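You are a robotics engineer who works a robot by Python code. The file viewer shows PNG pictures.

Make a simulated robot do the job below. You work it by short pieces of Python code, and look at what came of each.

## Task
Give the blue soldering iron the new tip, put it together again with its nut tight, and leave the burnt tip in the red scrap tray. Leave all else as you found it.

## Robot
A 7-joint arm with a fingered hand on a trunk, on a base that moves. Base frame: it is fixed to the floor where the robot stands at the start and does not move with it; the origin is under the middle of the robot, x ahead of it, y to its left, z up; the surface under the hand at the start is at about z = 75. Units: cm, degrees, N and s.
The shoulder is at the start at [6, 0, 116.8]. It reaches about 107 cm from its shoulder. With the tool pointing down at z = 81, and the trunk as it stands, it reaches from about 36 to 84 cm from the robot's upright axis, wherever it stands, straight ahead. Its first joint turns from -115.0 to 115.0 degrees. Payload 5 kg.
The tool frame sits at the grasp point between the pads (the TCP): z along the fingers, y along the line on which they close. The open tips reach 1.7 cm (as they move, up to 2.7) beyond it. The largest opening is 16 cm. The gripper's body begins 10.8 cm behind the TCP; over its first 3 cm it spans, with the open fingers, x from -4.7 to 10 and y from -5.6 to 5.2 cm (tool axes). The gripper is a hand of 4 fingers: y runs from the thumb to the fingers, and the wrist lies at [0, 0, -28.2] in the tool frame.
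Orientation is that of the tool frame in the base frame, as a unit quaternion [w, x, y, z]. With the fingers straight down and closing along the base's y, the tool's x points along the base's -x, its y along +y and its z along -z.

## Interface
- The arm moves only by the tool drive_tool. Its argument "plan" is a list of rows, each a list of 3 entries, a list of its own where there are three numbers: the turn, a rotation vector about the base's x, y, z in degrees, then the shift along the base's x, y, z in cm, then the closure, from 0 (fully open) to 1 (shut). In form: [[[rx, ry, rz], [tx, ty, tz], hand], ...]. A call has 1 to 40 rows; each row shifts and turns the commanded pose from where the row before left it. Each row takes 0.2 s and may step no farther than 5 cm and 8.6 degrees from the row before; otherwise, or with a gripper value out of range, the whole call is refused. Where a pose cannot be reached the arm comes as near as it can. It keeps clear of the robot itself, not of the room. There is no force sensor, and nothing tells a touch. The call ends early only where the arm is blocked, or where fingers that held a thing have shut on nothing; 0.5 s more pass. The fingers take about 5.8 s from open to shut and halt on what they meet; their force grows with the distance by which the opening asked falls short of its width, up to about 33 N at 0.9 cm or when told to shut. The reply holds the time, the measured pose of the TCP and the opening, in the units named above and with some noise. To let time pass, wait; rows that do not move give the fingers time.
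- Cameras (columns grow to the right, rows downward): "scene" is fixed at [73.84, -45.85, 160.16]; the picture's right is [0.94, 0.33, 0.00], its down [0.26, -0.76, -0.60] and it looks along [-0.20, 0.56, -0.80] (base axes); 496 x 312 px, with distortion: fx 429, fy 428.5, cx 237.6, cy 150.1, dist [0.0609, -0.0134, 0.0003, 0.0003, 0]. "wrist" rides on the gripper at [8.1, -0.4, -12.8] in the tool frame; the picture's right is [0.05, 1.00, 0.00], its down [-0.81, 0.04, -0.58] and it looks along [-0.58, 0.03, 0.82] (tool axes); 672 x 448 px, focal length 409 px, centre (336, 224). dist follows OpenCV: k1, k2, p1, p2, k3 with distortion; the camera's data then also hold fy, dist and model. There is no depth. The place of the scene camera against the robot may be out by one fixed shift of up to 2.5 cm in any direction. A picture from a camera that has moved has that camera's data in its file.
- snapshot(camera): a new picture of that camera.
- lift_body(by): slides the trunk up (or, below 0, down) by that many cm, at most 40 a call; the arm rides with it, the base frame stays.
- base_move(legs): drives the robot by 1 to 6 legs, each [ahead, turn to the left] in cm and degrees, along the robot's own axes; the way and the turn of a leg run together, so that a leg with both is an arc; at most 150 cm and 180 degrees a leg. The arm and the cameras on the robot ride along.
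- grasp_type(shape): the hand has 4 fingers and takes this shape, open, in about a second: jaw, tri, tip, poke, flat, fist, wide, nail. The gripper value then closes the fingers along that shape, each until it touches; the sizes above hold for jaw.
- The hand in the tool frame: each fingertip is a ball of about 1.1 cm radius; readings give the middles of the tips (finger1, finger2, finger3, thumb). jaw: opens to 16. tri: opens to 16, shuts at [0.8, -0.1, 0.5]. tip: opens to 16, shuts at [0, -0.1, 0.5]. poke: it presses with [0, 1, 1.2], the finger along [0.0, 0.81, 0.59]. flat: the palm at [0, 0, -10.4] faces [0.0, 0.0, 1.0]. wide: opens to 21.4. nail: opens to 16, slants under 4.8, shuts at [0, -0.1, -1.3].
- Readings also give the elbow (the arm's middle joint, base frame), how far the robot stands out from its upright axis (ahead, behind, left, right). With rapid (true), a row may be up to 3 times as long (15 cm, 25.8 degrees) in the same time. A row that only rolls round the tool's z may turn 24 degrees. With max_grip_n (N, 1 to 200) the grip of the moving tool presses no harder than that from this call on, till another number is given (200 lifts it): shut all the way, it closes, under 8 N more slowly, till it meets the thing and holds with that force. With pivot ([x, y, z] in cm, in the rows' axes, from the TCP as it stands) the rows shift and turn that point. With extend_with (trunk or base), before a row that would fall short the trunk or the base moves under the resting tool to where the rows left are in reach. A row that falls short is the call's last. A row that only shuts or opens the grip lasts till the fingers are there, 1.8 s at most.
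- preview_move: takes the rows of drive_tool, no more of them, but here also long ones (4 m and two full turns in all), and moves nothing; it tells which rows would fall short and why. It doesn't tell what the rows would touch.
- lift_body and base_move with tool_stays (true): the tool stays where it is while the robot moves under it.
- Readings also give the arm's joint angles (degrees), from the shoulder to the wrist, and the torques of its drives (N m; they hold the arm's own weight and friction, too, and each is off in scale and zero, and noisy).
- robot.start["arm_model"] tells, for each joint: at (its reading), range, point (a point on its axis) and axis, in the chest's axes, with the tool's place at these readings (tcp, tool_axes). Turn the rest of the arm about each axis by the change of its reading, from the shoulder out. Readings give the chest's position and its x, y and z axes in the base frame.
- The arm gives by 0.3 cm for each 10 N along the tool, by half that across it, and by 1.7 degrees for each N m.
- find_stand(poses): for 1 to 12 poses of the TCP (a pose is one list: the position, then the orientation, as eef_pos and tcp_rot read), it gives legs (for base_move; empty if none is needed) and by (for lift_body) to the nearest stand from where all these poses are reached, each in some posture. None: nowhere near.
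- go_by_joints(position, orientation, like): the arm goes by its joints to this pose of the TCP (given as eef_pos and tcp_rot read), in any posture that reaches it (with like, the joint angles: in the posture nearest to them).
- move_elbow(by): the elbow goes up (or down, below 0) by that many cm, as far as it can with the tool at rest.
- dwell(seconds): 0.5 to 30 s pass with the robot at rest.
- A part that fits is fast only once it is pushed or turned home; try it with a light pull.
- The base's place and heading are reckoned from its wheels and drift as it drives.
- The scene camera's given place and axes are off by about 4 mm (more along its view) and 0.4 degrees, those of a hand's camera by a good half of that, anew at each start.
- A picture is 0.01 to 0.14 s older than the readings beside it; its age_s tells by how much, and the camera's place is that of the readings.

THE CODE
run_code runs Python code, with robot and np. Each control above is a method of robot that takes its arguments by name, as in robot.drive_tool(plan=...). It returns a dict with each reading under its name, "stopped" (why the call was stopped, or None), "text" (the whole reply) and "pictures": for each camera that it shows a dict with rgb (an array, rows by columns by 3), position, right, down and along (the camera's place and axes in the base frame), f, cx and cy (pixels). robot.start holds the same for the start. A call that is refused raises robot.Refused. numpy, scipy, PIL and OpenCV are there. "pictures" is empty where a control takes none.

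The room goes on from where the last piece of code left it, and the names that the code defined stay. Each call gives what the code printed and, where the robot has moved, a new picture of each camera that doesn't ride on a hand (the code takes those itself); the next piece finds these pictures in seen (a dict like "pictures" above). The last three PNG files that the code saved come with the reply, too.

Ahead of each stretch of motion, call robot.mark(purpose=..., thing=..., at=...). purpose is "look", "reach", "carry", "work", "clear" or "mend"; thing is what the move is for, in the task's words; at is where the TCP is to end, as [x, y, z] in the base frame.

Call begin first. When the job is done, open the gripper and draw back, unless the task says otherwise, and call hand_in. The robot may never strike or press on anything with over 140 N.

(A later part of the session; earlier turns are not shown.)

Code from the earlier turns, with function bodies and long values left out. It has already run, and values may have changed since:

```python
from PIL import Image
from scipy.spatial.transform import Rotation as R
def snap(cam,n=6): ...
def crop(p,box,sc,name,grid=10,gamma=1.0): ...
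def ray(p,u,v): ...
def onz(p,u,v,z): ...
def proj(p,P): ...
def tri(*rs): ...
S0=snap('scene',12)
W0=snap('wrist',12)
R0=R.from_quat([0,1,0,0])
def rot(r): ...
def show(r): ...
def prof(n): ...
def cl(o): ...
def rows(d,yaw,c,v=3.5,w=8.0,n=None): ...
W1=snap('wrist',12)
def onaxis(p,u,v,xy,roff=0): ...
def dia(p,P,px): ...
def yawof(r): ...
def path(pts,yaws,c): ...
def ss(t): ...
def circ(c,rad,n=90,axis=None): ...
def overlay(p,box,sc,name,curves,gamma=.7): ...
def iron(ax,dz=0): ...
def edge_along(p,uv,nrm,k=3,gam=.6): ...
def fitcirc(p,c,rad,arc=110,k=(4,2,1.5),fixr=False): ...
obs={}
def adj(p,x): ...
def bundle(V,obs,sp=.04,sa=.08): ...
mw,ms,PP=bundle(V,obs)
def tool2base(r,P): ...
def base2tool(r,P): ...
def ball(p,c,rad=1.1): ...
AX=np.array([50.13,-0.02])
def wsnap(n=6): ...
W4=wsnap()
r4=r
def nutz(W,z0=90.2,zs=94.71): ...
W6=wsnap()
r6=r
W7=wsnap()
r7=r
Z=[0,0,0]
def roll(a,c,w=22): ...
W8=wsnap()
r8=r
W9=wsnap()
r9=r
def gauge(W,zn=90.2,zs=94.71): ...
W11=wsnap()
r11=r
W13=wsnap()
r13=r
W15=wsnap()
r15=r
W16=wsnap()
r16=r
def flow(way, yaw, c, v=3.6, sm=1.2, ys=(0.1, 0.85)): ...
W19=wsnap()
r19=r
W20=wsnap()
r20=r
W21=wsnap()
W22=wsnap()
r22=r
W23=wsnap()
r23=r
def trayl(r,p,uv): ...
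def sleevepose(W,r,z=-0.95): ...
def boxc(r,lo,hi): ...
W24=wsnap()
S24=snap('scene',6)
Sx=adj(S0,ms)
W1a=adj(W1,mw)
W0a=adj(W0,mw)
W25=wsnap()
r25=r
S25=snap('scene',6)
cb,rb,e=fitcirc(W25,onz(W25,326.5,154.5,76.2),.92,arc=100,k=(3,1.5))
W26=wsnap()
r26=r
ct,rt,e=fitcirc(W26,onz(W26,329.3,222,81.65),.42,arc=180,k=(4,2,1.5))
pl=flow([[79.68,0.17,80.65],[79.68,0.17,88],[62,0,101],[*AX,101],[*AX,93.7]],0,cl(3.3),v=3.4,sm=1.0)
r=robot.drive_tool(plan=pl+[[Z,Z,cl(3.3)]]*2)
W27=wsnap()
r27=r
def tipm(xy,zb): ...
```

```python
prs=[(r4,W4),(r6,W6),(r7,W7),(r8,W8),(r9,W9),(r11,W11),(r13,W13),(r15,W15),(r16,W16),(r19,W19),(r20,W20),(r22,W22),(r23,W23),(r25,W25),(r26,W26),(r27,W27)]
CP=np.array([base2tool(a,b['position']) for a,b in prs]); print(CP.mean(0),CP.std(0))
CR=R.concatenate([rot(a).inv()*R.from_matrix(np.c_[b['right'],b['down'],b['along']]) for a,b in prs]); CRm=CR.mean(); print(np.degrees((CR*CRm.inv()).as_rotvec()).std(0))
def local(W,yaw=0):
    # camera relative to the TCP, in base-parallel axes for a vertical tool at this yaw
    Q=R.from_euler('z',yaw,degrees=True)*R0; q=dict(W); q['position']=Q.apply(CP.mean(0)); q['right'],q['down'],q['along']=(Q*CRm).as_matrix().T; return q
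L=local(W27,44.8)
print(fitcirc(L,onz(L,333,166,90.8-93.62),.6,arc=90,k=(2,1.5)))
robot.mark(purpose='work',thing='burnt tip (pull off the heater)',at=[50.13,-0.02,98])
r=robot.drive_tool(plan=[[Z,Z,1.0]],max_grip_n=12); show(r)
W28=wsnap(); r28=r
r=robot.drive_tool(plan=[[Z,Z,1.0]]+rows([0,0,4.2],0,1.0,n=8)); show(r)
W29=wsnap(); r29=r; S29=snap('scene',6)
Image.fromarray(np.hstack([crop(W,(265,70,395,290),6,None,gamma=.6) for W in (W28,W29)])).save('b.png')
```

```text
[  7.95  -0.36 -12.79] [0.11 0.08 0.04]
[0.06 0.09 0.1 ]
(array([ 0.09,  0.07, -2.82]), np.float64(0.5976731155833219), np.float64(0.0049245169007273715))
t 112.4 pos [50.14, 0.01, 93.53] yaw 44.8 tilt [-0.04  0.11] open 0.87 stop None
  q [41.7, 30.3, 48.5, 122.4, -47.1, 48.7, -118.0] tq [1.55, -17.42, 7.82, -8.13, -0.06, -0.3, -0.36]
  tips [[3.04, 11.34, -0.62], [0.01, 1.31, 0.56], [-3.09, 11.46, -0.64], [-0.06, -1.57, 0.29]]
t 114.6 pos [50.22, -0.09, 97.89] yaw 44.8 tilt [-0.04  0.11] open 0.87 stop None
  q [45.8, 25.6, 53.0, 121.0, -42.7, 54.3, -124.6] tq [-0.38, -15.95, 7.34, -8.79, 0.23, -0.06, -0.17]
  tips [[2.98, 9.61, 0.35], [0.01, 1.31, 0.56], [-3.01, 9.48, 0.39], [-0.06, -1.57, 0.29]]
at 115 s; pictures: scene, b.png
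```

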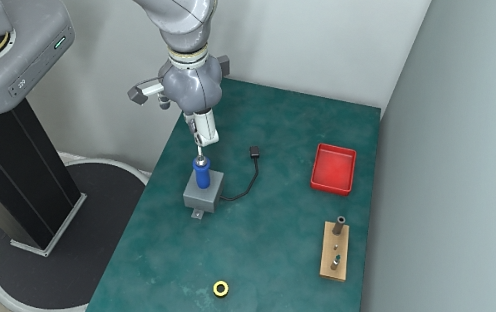

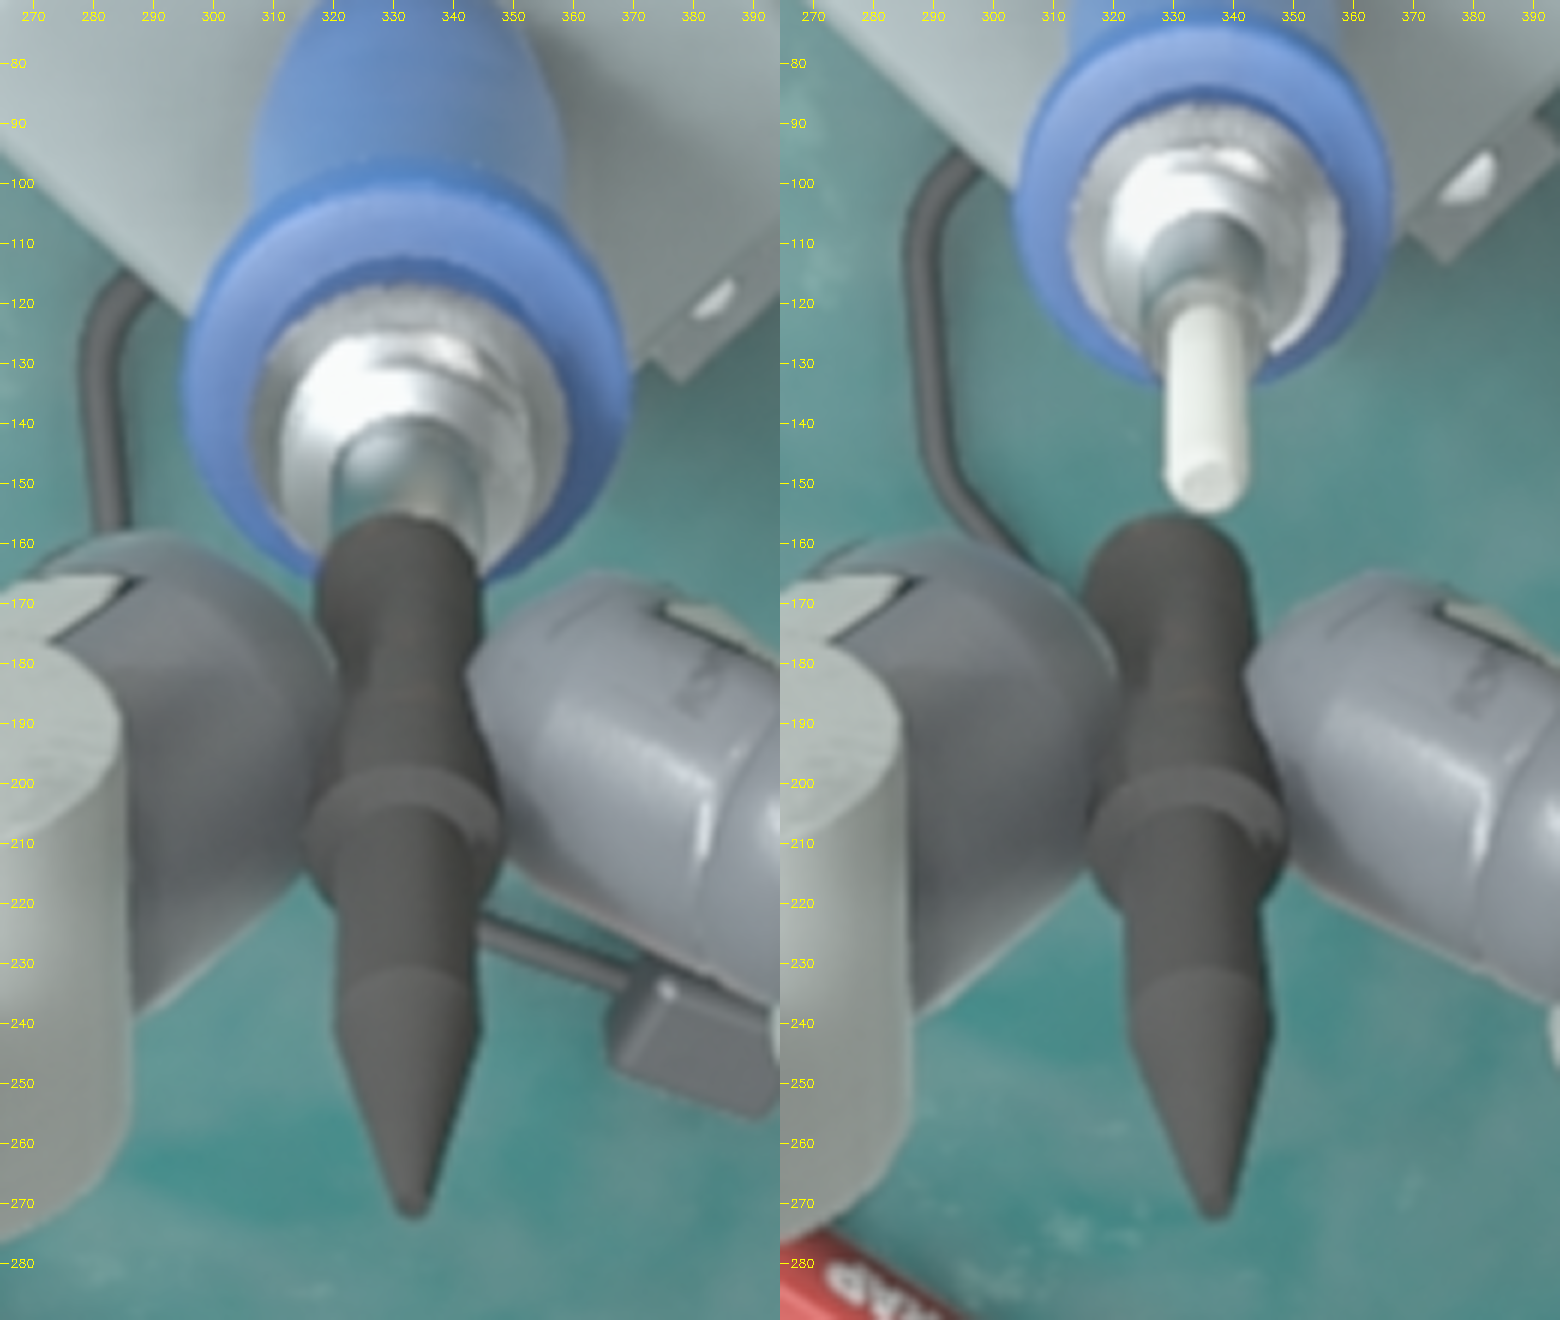

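```python
cc,_,e=fitcirc(W29,[*AX,88.3],1.27,arc=110,k=(4,2,1.5)); print('neck',cc,_,e)
print('heater top',onaxis(W29,335.7,150.5,cc[:2]),dia(W29,[*AX,93.3],14))
for W in (W21,W22,W23,W27,W28): print(fitcirc(W,[*AX,88.3],1.27,arc=110,k=(3,2,1.5)))
def rect(c,w,l,a):
    t=np.linspace(-1,1,30); P=np.r_[np.c_[t*w/2,0*t+l/2],np.c_[t*w/2,0*t-l/2],np.c_[0*t+w/2,t*l/2],np.c_[0*t-w/2,t*l/2]]
    return R.from_euler('z',a,degrees=True).apply(np.c_[P,0*P[:,0]])+c
T=[rect([76.4,15.45,78.0],9.2,12.4,3.7),rect([76.4,15.45,75.2],8.8,12,3.7)]
overlay(Sx,(300,130,370,205),9,'a.png',T); overlay(W1a,(430,310,560,400),7,'b.png',T); overlay(W24,(450,130,630,290),5,'c.png',T)
```

```text
neck [50.24  0.04 88.3 ] 1.2772495865984257 0.007203044659472857
heater top [50.25  0.03 93.59] 0.6456911069646976
(array([50.14, -0.  , 88.3 ]), np.float64(1.2668482024097378), np.float64(0.006003307616573972))
(array([50.16,  0.06, 88.3 ]), np.float64(1.2647448803818777), np.float64(0.005965732176921312))
(array([50.24, -0.02, 88.3 ]), np.float64(1.2750284339108258), np.float64(0.00789451414726794))
(array([50.17, -0.06, 88.3 ]), np.float64(1.2752405336798731), np.float64(0.004897231100807531))
(array([50.17, -0.06, 88.3 ]), np.float64(1.2687628047767139), np.float64(0.007100883572493499))
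at 115 s; pictures: a.png, b.png, c.png
```

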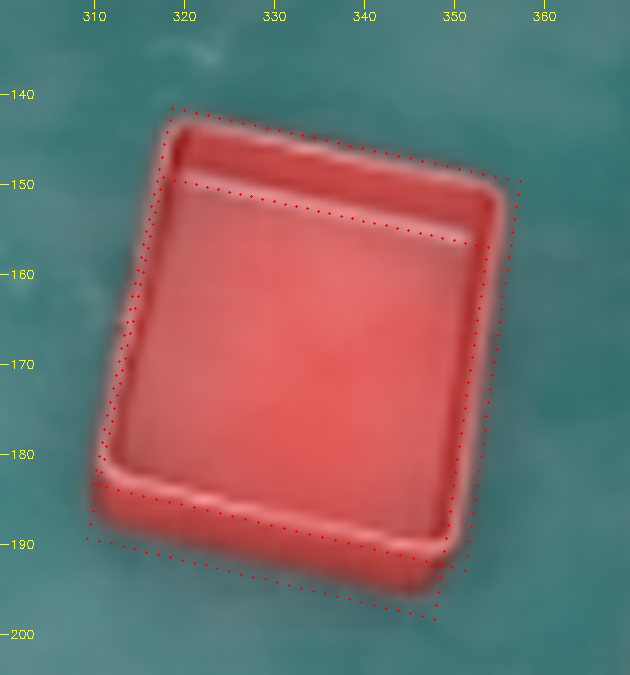

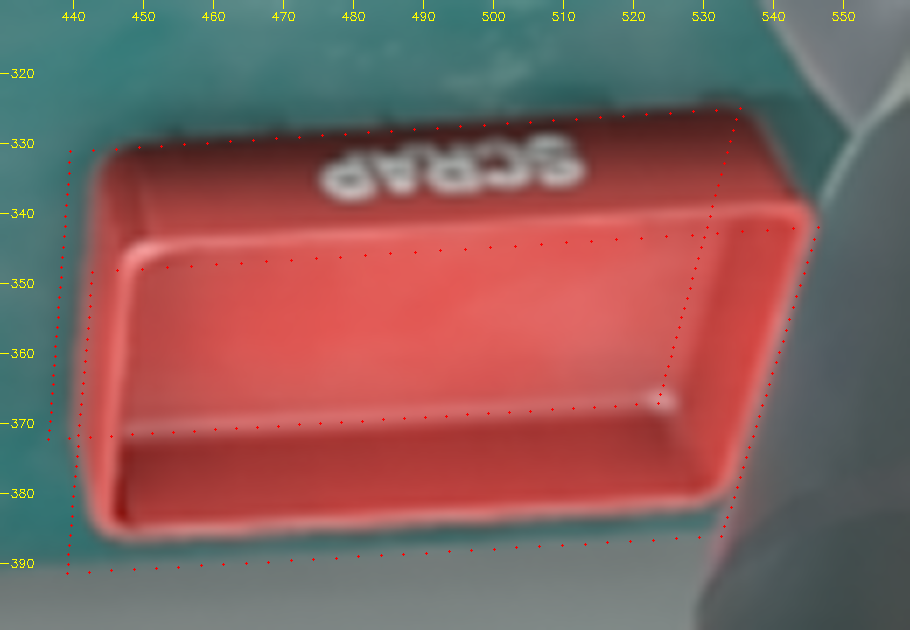

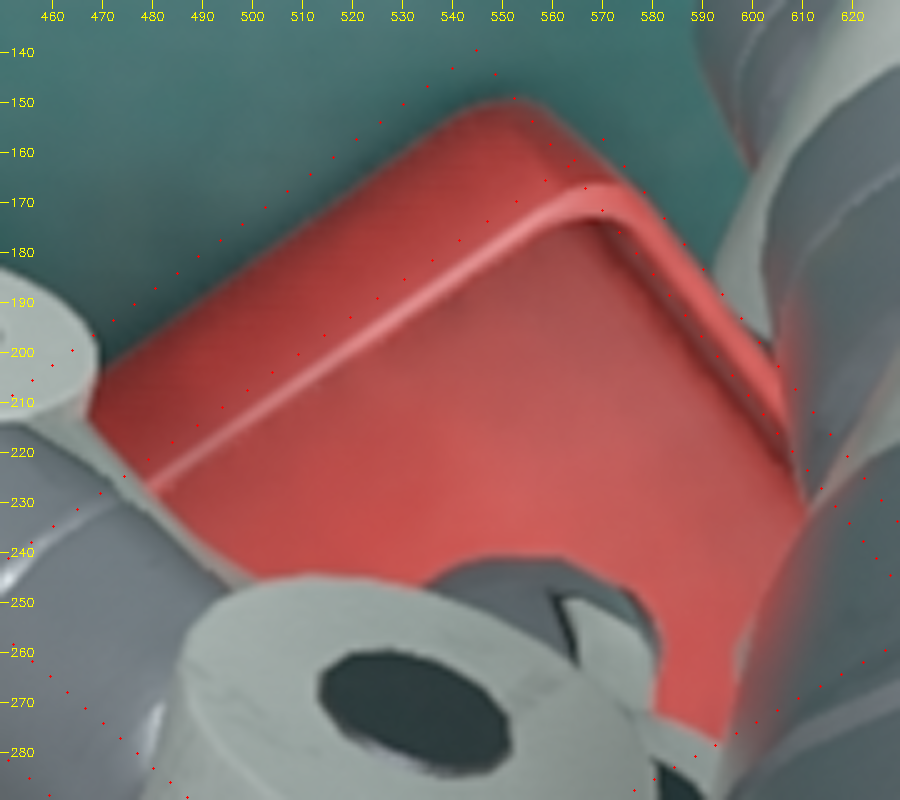

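```python
def flowR(way,Ra,Rb,c,v=3.4,sm=1.0,ys=(0.1,0.85)):
    rv=np.degrees((Rb*Ra.inv()).as_rotvec()); a=np.linalg.norm(rv)
    pl=flow(way,a,c,v=v,sm=sm,ys=ys)
    for row in pl: row[0]=[float(x) for x in rv/max(a,1e-9)*row[0][2]]
    return pl
def Ry(yaw): return R.from_euler('z',yaw,degrees=True)*R0
Rt=Ry(60)*R.from_euler('y',-22,degrees=True); print('tool z',Rt.apply([0,0,1]))
assert Rt.apply([0,0,1])[1]>0
G=np.array([76.6,18.7,75.85])-Rt.apply([-.15,-.15,2.82]); print(G)
pl=flowR([[*AX,97.9],[*AX,99.2],[66,11,95],G+[0,0,7],G],Ry(44.8),Rt,1.0,v=3.0,sm=.8)
t=robot.preview_move(plan=pl)['text']; print(t)
assert t.startswith('every row')
robot.mark(purpose='carry',thing='burnt tip',at=[float(x) for x in G])
r=robot.drive_tool(plan=pl); show(r)
W30=wsnap(); S30=snap('scene',4)
crop(W30,(0,0,672,448),2,'a.png',grid=50)
```

```text
tool z [ 0.19  0.32 -0.93]
[75.87 17.74 78.41]
every row is in reach
fingertips at the last pose, as now bent (base frame): [[66.3, 20.2, 76.9], [74.9, 18.5, 77.9], [69.2, 25.0, 79.2], [77.4, 17.0, 78.1]]
t 119.2 pos [75.78, 17.63, 78.35] yaw 59.8 tilt [10.84 18.83] open 0.87 stop None
  q [19.3, 72.6, 45.3, 76.4, -52.9, 39.8, -131.3] tq [0.14, -30.87, 11.86, -5.97, 0.27, -0.72, -0.18]
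  tips [[2.98, 9.61, 0.35], [0.01, 1.31, 0.56], [-3.01, 9.48, 0.39], [-0.06, -1.57, 0.29]]
at 119 s; pictures: scene, a.png
```

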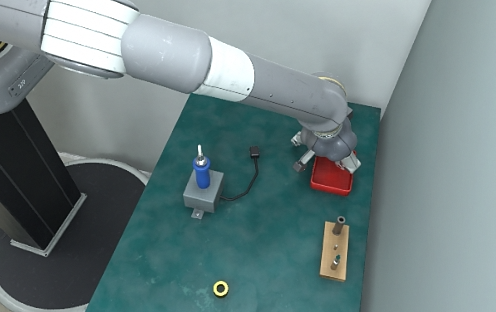

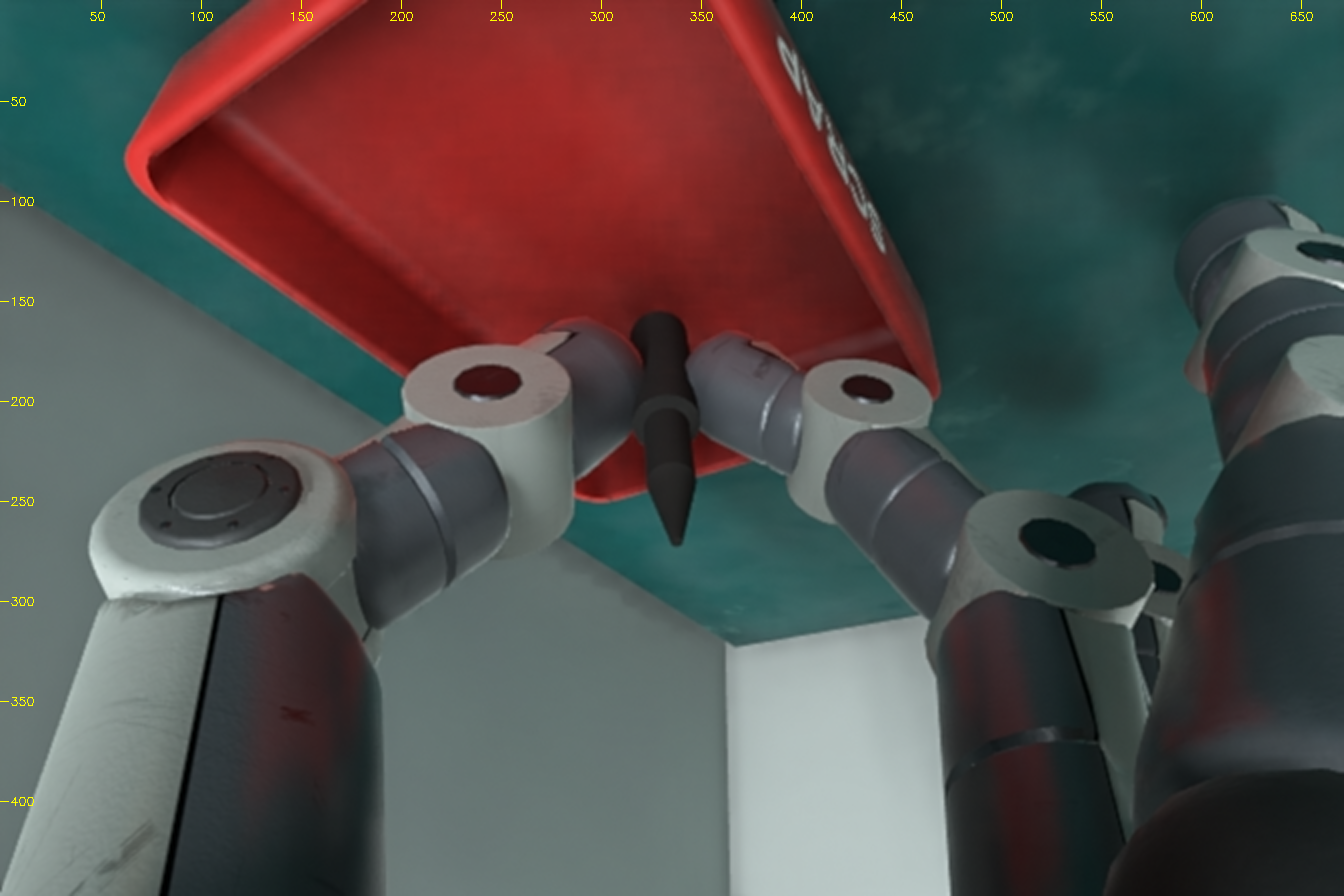

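```python
robot.mark(purpose='clear',thing='burnt tip',at=[float(x) for x in G])
r=robot.drive_tool(plan=[[Z,[0,0,-.1],1.0],[Z,Z,cl(2.6)]]); show(r)
W31=wsnap(2); W31=wsnap(3)
crop(W31,(0,0,672,448),2,'a.png',grid=50)
```

```text
t 120.7 pos [75.89, 17.72, 78.22] yaw 59.8 tilt [10.9  18.71] open 2.59 stop None
  q [19.2, 72.8, 45.3, 76.1, -52.9, 39.9, -131.4] tq [0.93, -31.33, 13.34, -5.97, 0.44, -0.64, -0.2]
  tips [[2.96, 12.29, -1.36], [-0.04, 2.3, 0.61], [-2.98, 12.36, -1.39], [-0.06, -2.52, 0.37]]
at 121 s; pictures: scene, a.png
```

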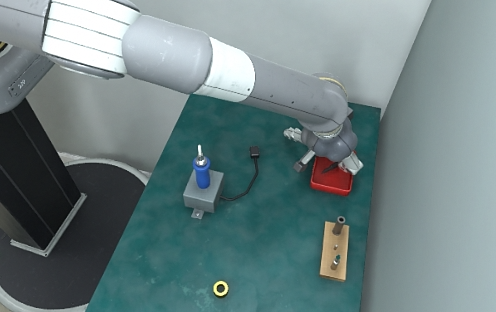

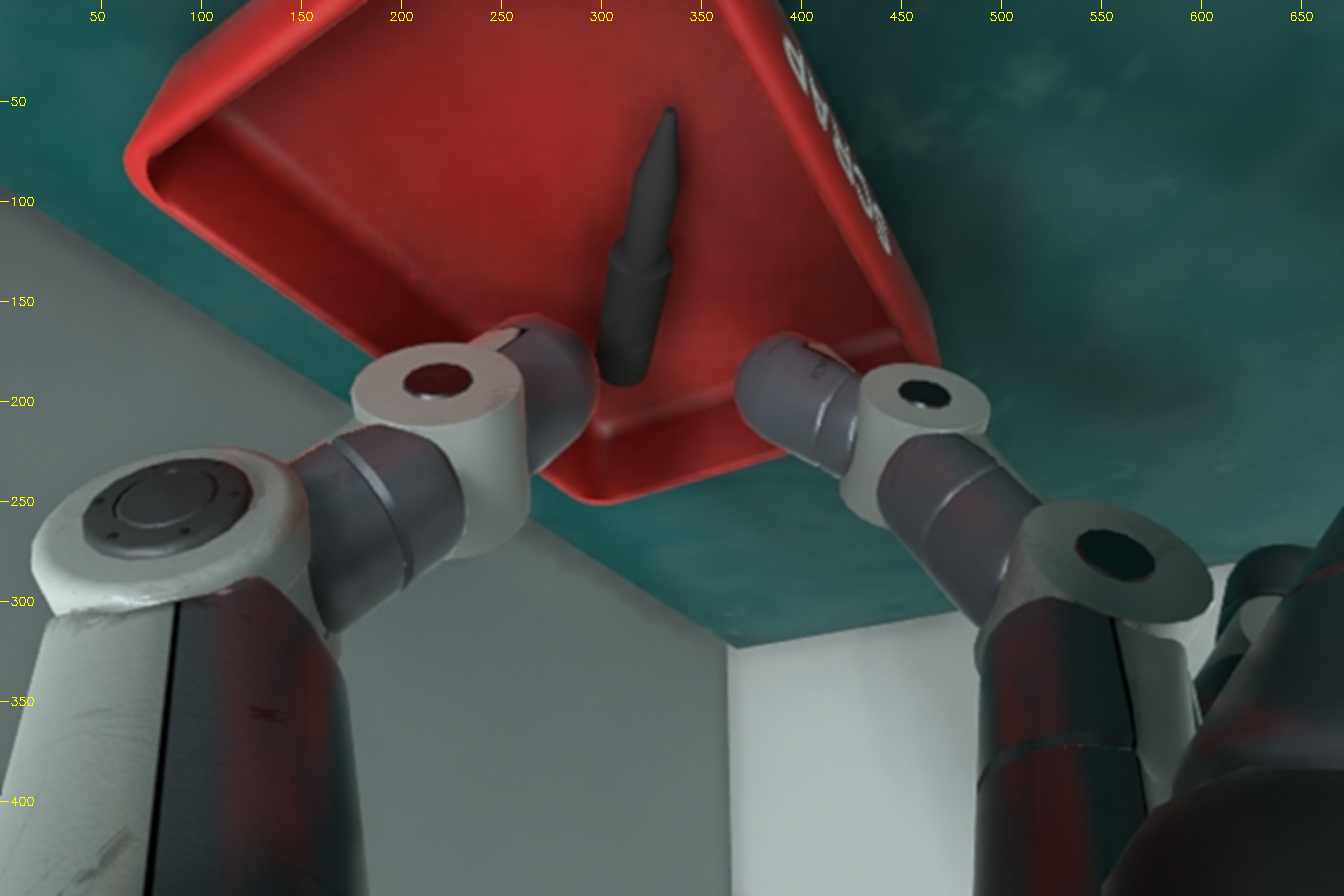

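```python
NT=np.array([81.17,-7.83])
pl=flowR([G-[0,0,.1],G+[0,0,9.5],[*NT,87.5],[*NT,79.1]],Rt,Ry(44.8),cl(3.0),v=3.0,sm=1.0,ys=(.12,.62))
t=robot.preview_move(plan=pl)['text']; print(t)
assert t.startswith('every row')
robot.mark(purpose='reach',thing='new tip',at=[*map(float,NT),79.1])
r=robot.drive_tool(plan=pl+[[Z,Z,cl(3.0)]]*2); show(r)
W32=wsnap(); r32=r; S32=snap('scene',6)
overlay(W32,(250,110,410,290),6,'a.png',tipm([81.2,-7.81],76.2),gamma=.8)
L=local(W32,44.8)
print(fitcirc(L,[0,0,76.2-r['eef_pos'][2]],.6,arc=90,k=(5,2,1.5)))
```

```text
every row is in reach
fingertips at the last pose, as now bent (base frame): [[70.5, -1.3, 80.5], [79.6, -6.3, 78.5], [74.6, 3.0, 80.5], [83.0, -9.7, 78.7]]
t 125.4 pos [81.34, -7.82, 79.14] yaw 44.9 tilt [0.23 0.34] open 3.02 stop None
  q [16.1, 80.3, 31.0, 38.9, -55.4, 78.3, -152.7] tq [0.76, -36.17, 7.68, -9.8, 0.21, -0.15, -0.21]
  tips [[2.99, 12.54, -1.54], [-0.04, 2.51, 0.52], [-3.03, 12.49, -1.49], [-0.01, -2.74, 0.32]]
(array([-0.11,  0.16, -2.94]), np.float64(0.603885999710405), np.float64(0.003393154195094339))
at 125 s; pictures: scene, a.png
```

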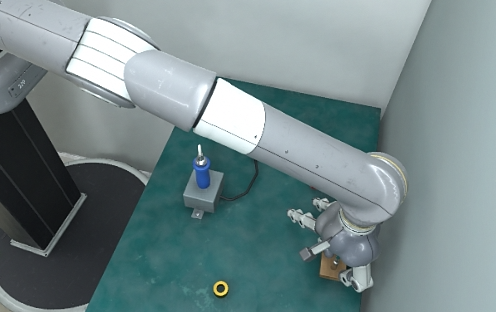

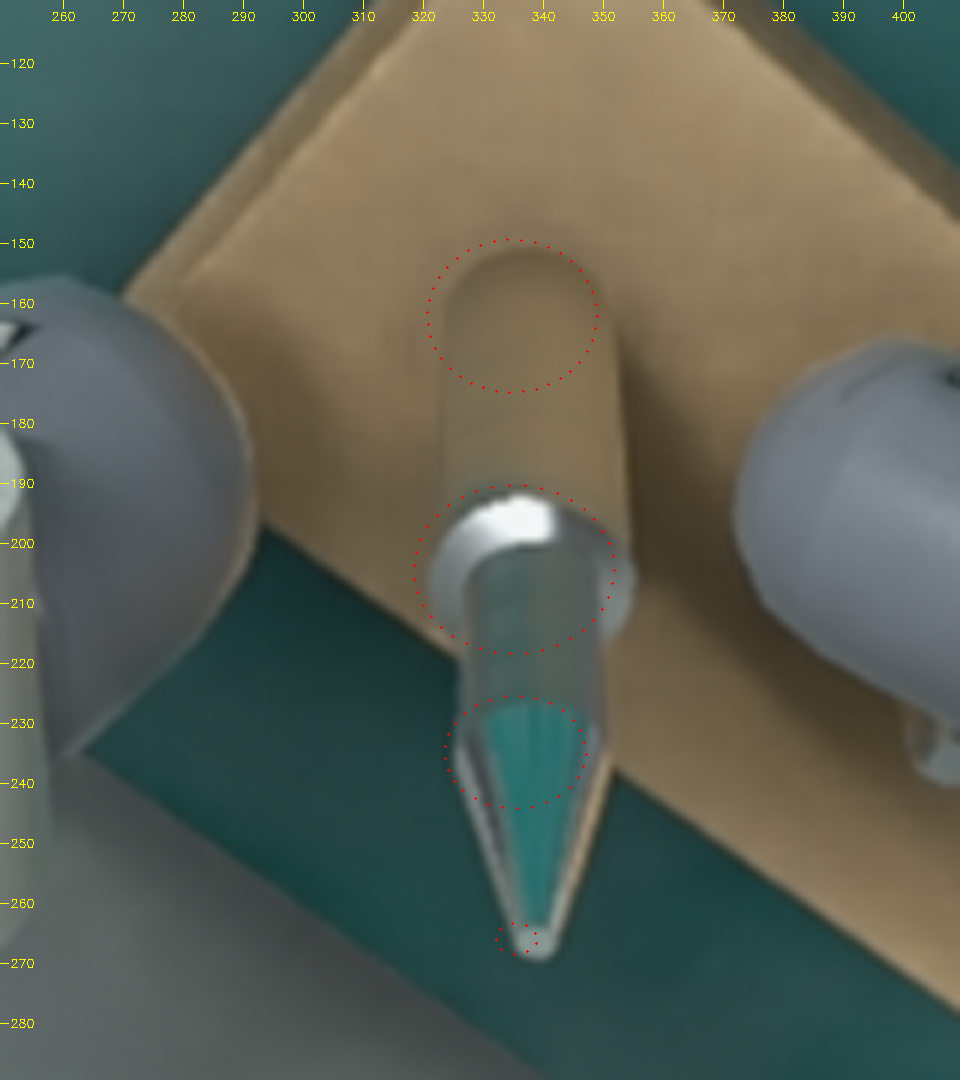

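```python
r=robot.drive_tool(plan=[[Z,[-.14,.11,0],cl(2.3)],[Z,Z,1.0]],max_grip_n=12); show(r)
W33=wsnap(); r33=r
robot.mark(purpose='carry',thing='new tip',at=[81.1,-7.75,82.1])
r=robot.drive_tool(plan=rows([0,0,3],0,1.0,n=5)); show(r)
W34=wsnap(); r34=r
Image.fromarray(np.hstack([crop(W,(270,110,400,290),6,None,gamma=.7) for W in (W33,W34)])).save('b.png')
```

```text
t 127.5 pos [81.09, -7.68, 79.03] yaw 44.9 tilt [0.23 0.34] open 0.73 stop None
  q [16.3, 79.9, 31.1, 39.7, -55.4, 77.8, -152.2] tq [0.69, -36.44, 7.54, -10.29, 0.1, -0.15, -0.29]
  tips [[3.06, 11.17, -0.4], [0.0, 1.19, 0.54], [-3.0, 11.19, -0.4], [-0.02, -1.72, 0.36]]
t 128.9 pos [81.21, -7.8, 82.12] yaw 45.0 tilt [-0.04  0.11] open 0.78 stop None
  q [17.1, 77.4, 33.0, 41.2, -57.8, 80.6, -152.3] tq [0.1, -35.68, 7.53, -9.86, 0.24, -0.06, -0.28]
  tips [[2.92, 9.95, 0.39], [0.0, 1.19, 0.54], [-2.99, 9.67, 0.31], [-0.01, -1.79, 0.36]]
at 129 s; pictures: scene, b.png
```

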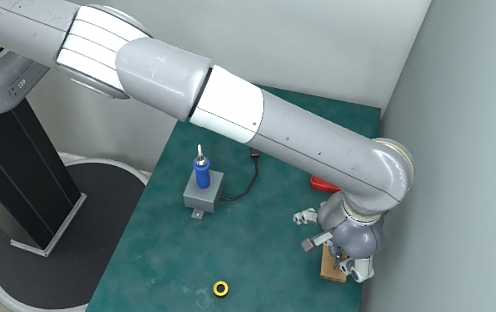

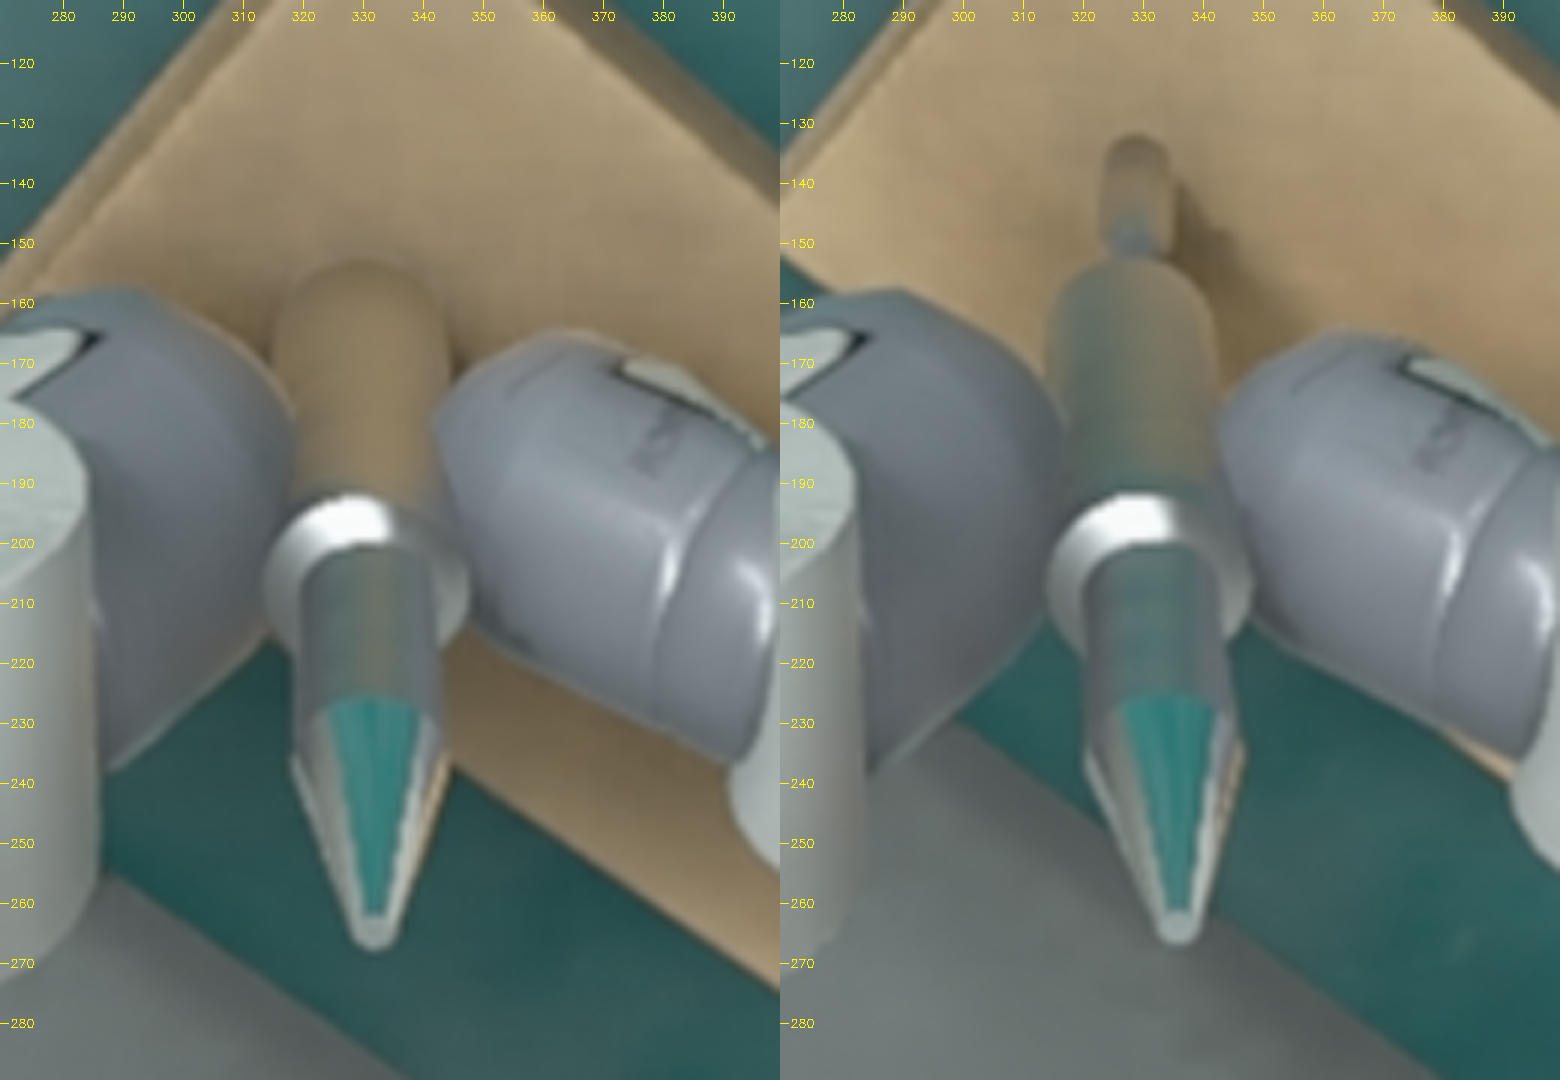

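```python
def tippose(W,zb=-2.87,ub=(328,165.5),ua=(335.8,264)):
    L=local(W,0)
    cb,rb,e=fitcirc(L,onz(L,*ub,zb),.6,arc=90,k=(2,1.5,1.2),fixr=True)
    ap=onz(L,*ua,zb+6.6)
    b=R0.inv().apply(cb); a=R0.inv().apply(ap); d=(b-a)/np.linalg.norm(b-a)
    print('bottom(tool)',b,round(e,3),'apex',a,'dir deg',np.degrees(d[:2])); return b,d
tippose(W27,-2.82,(333,166),(332,267.5))
tippose(W32,-2.94,(337.5,164),(338.7,266.3))
tippose(W33,-2.87,(329.7,165.5),(331.8,265))
b,d=tippose(W34)
def upright(yaw,d):
    Q=Ry(yaw); v=Q.apply(d); ax_=np.cross(v,[0,0,-1.]); return R.from_rotvec(ax_/np.linalg.norm(ax_)*np.arcsin(np.linalg.norm(ax_)))*Q
Ri=upright(44.8,d)
G=np.array([50.15,-0.02,94.5])-Ri.apply(b); print(G,np.degrees((Ri*Ry(44.8).inv()).as_rotvec()))
pl=flowR([[81.08,-7.73,82.1],[81,-7.7,86],[66,-4,97.5],G+[0,0,2],G],Ry(44.8),Ri,1.0,v=3.2,sm=.8)
robot.mark(purpose='carry',thing='new tip',at=[float(x) for x in G])
r=robot.drive_tool(plan=pl+[[Z,Z,1.0]]*2); show(r)
W35=wsnap(); r35=r; S35=snap('scene',10)
Image.fromarray(np.hstack([crop(W,(270,70,400,290),6,None,gamma=.7) for W in (W29,W35)])).save('b.png')
crop(S35,(180,115,225,175),16,'a.png',gamma=.7)
```

```text
bottom(tool) [-0.12 -0.01  2.82] 0.005 apex [ 0.01 -0.02 -3.78] dir deg [-1.06  0.08]
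bottom(tool) [-0.03  0.19  2.94] 0.004 apex [-0.04  0.18 -3.66] dir deg [0.14 0.07]
bottom(tool) [-0.1  -0.14  2.87] 0.006 apex [ 0.06 -0.03 -3.73] dir deg [-1.35 -0.93]
bottom(tool) [-0.09 -0.21  2.87] 0.004 apex [ 0.1   0.08 -3.73] dir deg [-1.72 -2.56]
[50.09  0.03 97.38] [0.61 3.02 0.  ]
t 133.2 pos [50.03, -0.1, 97.39] yaw 45.0 tilt [-3.13  0.69] open 0.69 stop None
  q [42.8, 27.1, 49.6, 118.8, -41.4, 57.4, -127.9] tq [1.09, -17.87, 8.05, -8.45, 0.35, -0.13, -0.33]
  tips [[3.0, 9.74, 0.22], [-0.01, 1.22, 0.67], [-2.99, 9.59, 0.37], [-0.02, -1.73, 0.4]]
at 133 s; pictures: scene, b.png, a.png
```

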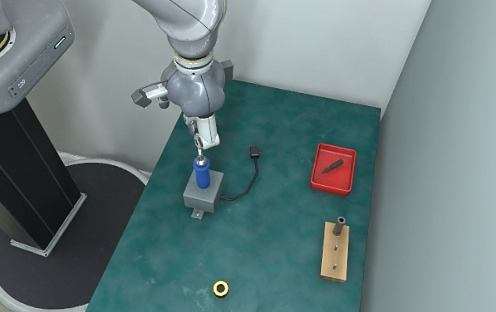

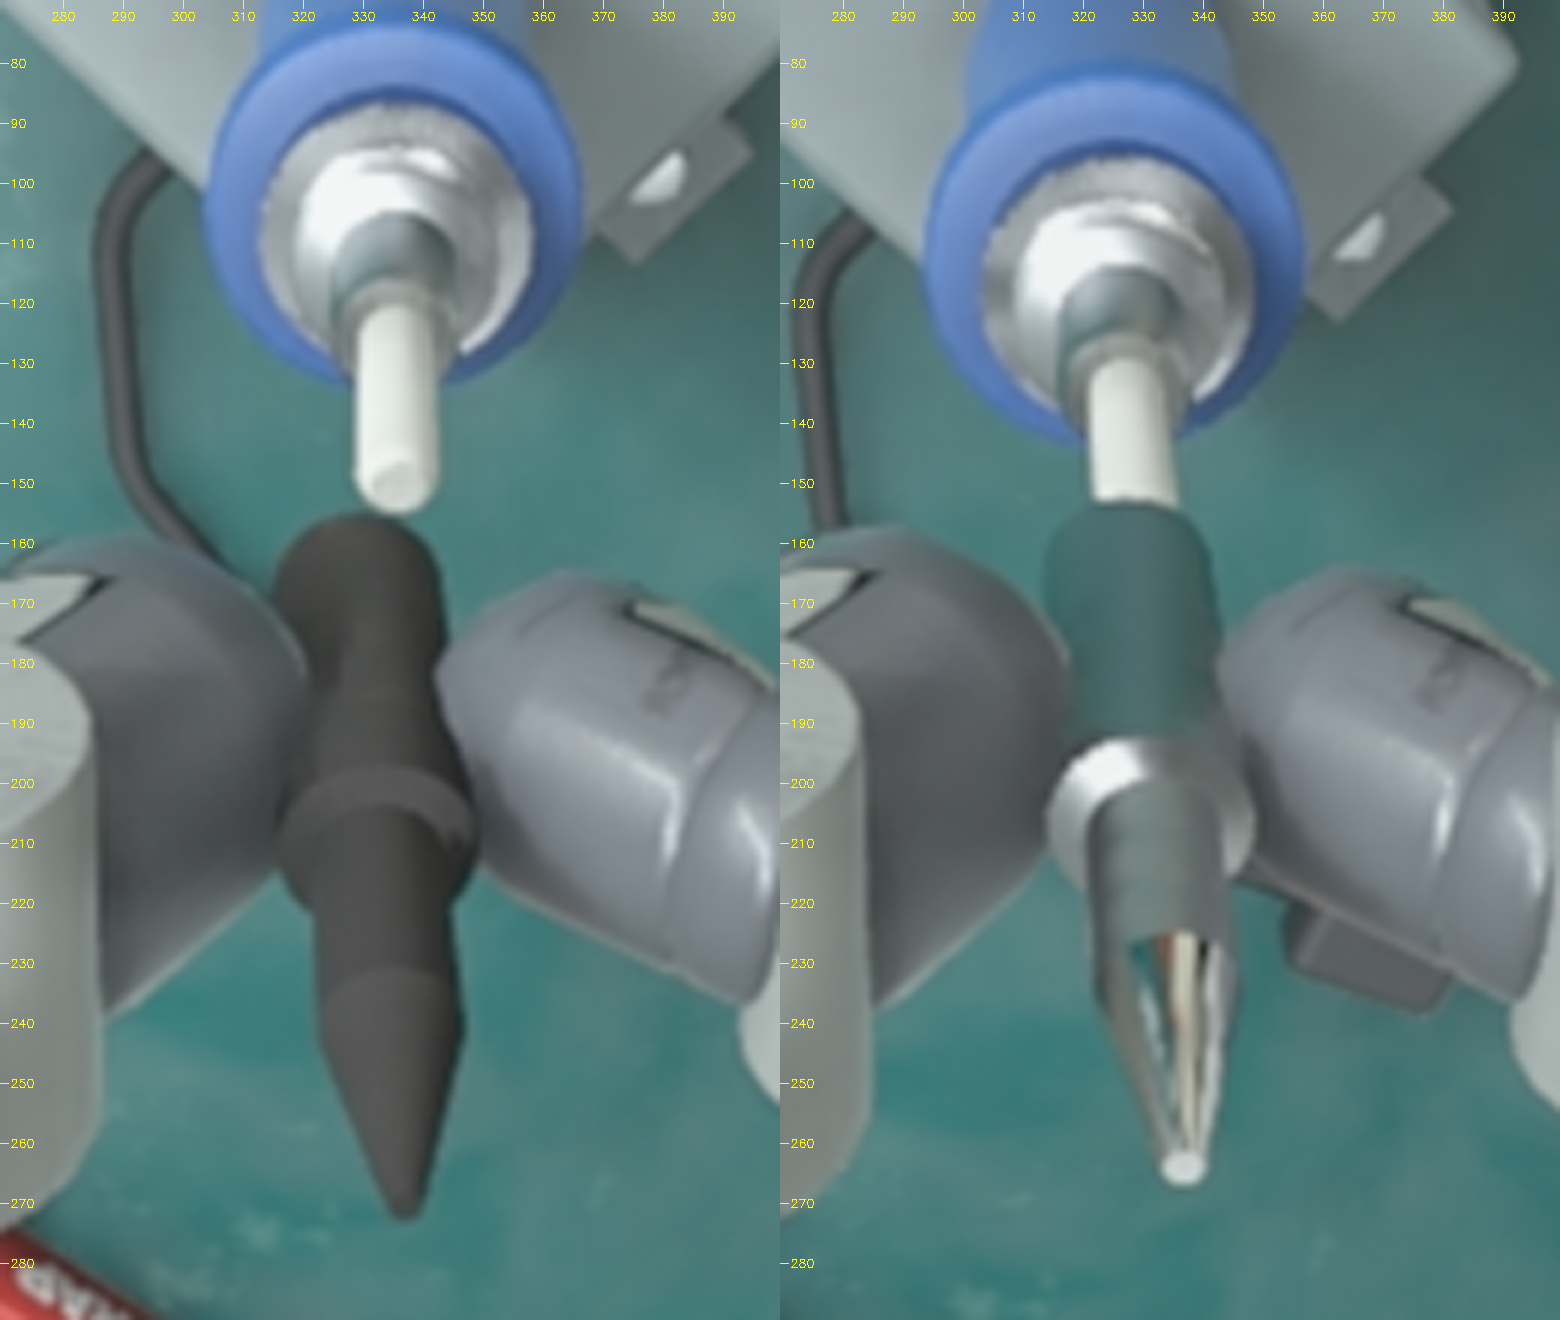

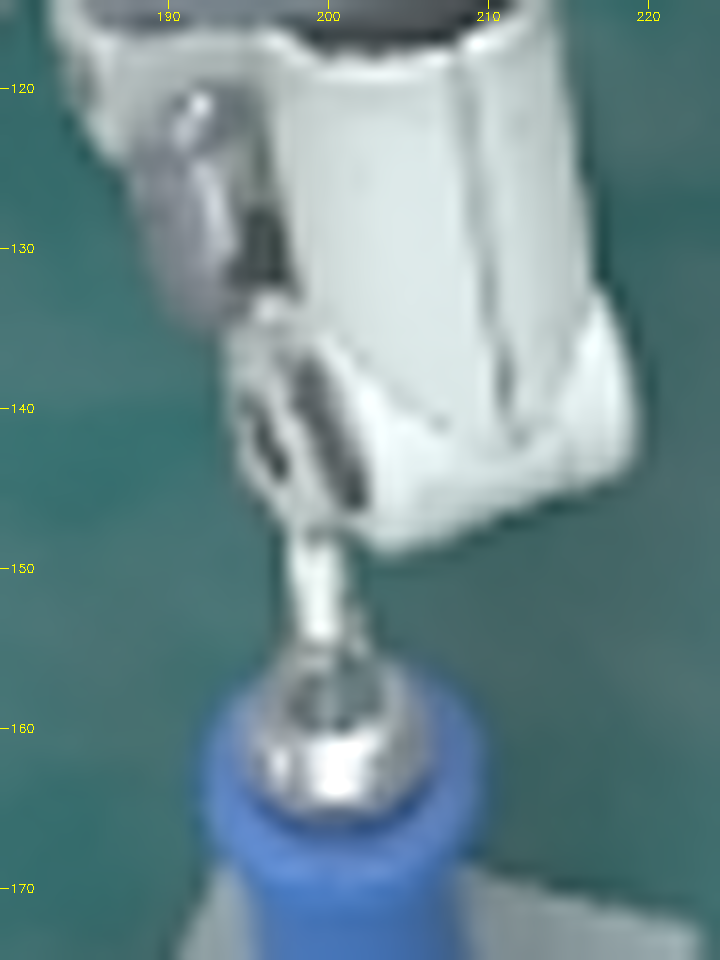

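```python
def rel(W,ub,zb,rad=.6,arc=90):
    cn,rn,e=fitcirc(W,[*AX,88.3],1.27,arc=110,k=(4,2,1.5),fixr=True)
    cb,rb,e2=fitcirc(W,onz(W,*ub,zb),rad,arc=arc,k=(2,1.5,1.2),fixr=True)
    dd=(cn-cb)[:2]; print('neck',cn,'part',cb,'shift needed',np.round(dd,3).tolist(),'tool',Ry(44.8).inv().apply([*dd,0])[:2],np.round([e*100,e2*100],1)); return dd
def tcpz(W,r): return (W['position']-rot(r).apply(CP.mean(0)))[2]
print(tcpz(W27,r27),tcpz(W28,r28),tcpz(W32,r32),tcpz(W33,r33),tcpz(W35,r35))
rel(W27,(333,166),90.8);rel(W28,(331,167),90.8)
dd=rel(W35,(327.3,165.5),tcpz(W35,r35)-2.87)
tippose(W35,-2.87,(327.3,165.5),(336.8,264))
```

```text
93.60118765927656 93.57111912731929 79.0926979543379 79.09275176924581 97.38476887319732
neck [50.17 -0.06 88.3 ] part [50.2  -0.09 90.8 ] shift needed [-0.035, 0.026] tool [0.01 0.04] [0.6 0.5]
neck [50.17 -0.06 88.3 ] part [50.25 -0.07 90.8 ] shift needed [-0.077, 0.015] tool [0.04 0.07] [0.7 0.4]
neck [50.23 -0.   88.3 ] part [50.23 -0.21 94.51] shift needed [0.003, 0.203] tool [-0.15  0.14] [1.  0.8]
bottom(tool) [-0.09 -0.23  2.87] 0.005 apex [ 0.1   0.11 -3.73] dir deg [-1.7 -3. ]
at 133 s; pictures: none, as the robot has not moved
```

```python
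robot.mark(purpose='work',thing='new tip (slide onto the heater)',at=[50.1,0.1,93.65])
r=robot.drive_tool(plan=[[Z,[.02,.10,-.3],1.0],[Z,[.015,.08,-.3],1.0],[Z,Z,1.0]]); show(r)
W36=wsnap(); r36=r
dd=rel(W36,(327.3,165.5),tcpz(W36,r36)-2.87); print(tcpz(W36,r36))
crop(W36,(280,80,380,220),8,'a.png',gamma=.7)
```

```text
t 133.9 pos [50.24, 0.16, 96.89] yaw 45.0 tilt [-3.13  0.69] open 0.69 stop None
  q [42.0, 27.8, 49.1, 118.9, -41.8, 56.7, -126.8] tq [0.28, -17.32, 7.42, -9.06, 0.31, -0.01, -0.17]
  tips [[3.0, 9.74, 0.22], [-0.01, 1.22, 0.67], [-2.99, 9.59, 0.37], [-0.02, -1.73, 0.4]]
neck [50.21  0.   88.3 ] part [50.24 -0.01 94.  ] shift needed [-0.03, 0.009] tool [0.01 0.03] [0.6 0.5]
96.8745010773467
at 134 s; pictures: scene, a.png
```

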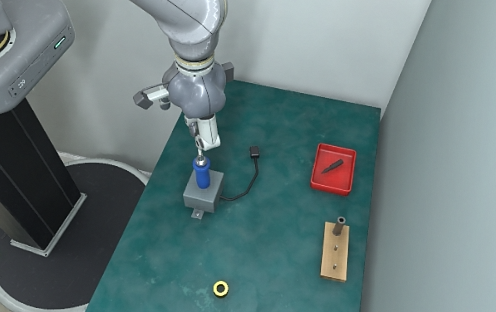

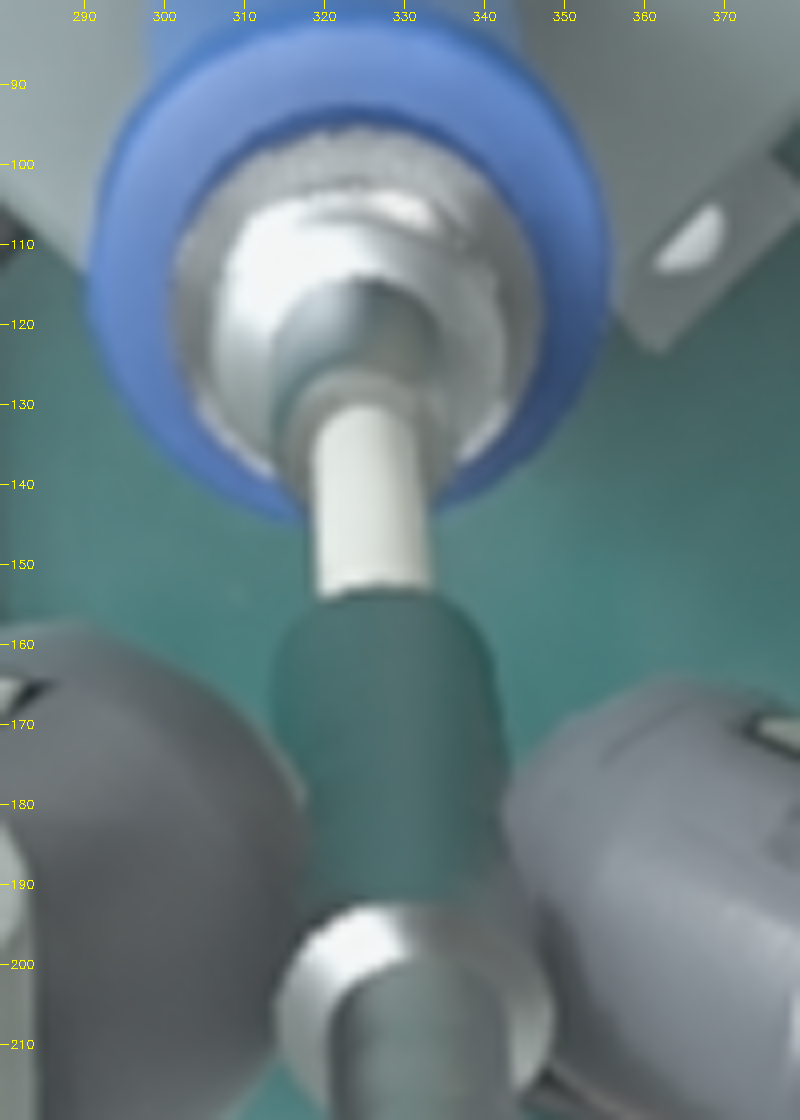

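```python
r=robot.drive_tool(plan=[[Z,[0,0,-.2],1.0]]*5); show(r)
W37=wsnap(); r37=r
dd=rel(W37,(327.3,165.5),tcpz(W37,r37)-2.87); print(tcpz(W37,r37))
Image.fromarray(np.hstack([crop(W,(270,70,400,290),6,None,gamma=.7) for W in (W36,W37)])).save('b.png')
```

```text
t 135.2 pos [50.07, 0.18, 95.79] yaw 45.1 tilt [-3.14  0.68] open 0.69 stop None
  q [41.2, 28.8, 48.2, 119.3, -42.6, 55.2, -125.5] tq [-0.03, -17.28, 8.61, -7.99, 0.22, -0.12, -0.28]
  tips [[3.0, 9.74, 0.22], [-0.01, 1.22, 0.67], [-2.99, 9.59, 0.37], [-0.02, -1.73, 0.4]]
neck [50.19  0.14 88.3 ] part [50.19  0.16 92.87] shift needed [-0.003, -0.025] tool [ 0.02 -0.02] [0.9 0.8]
95.73504519610071
at 135 s; pictures: scene, b.png
```

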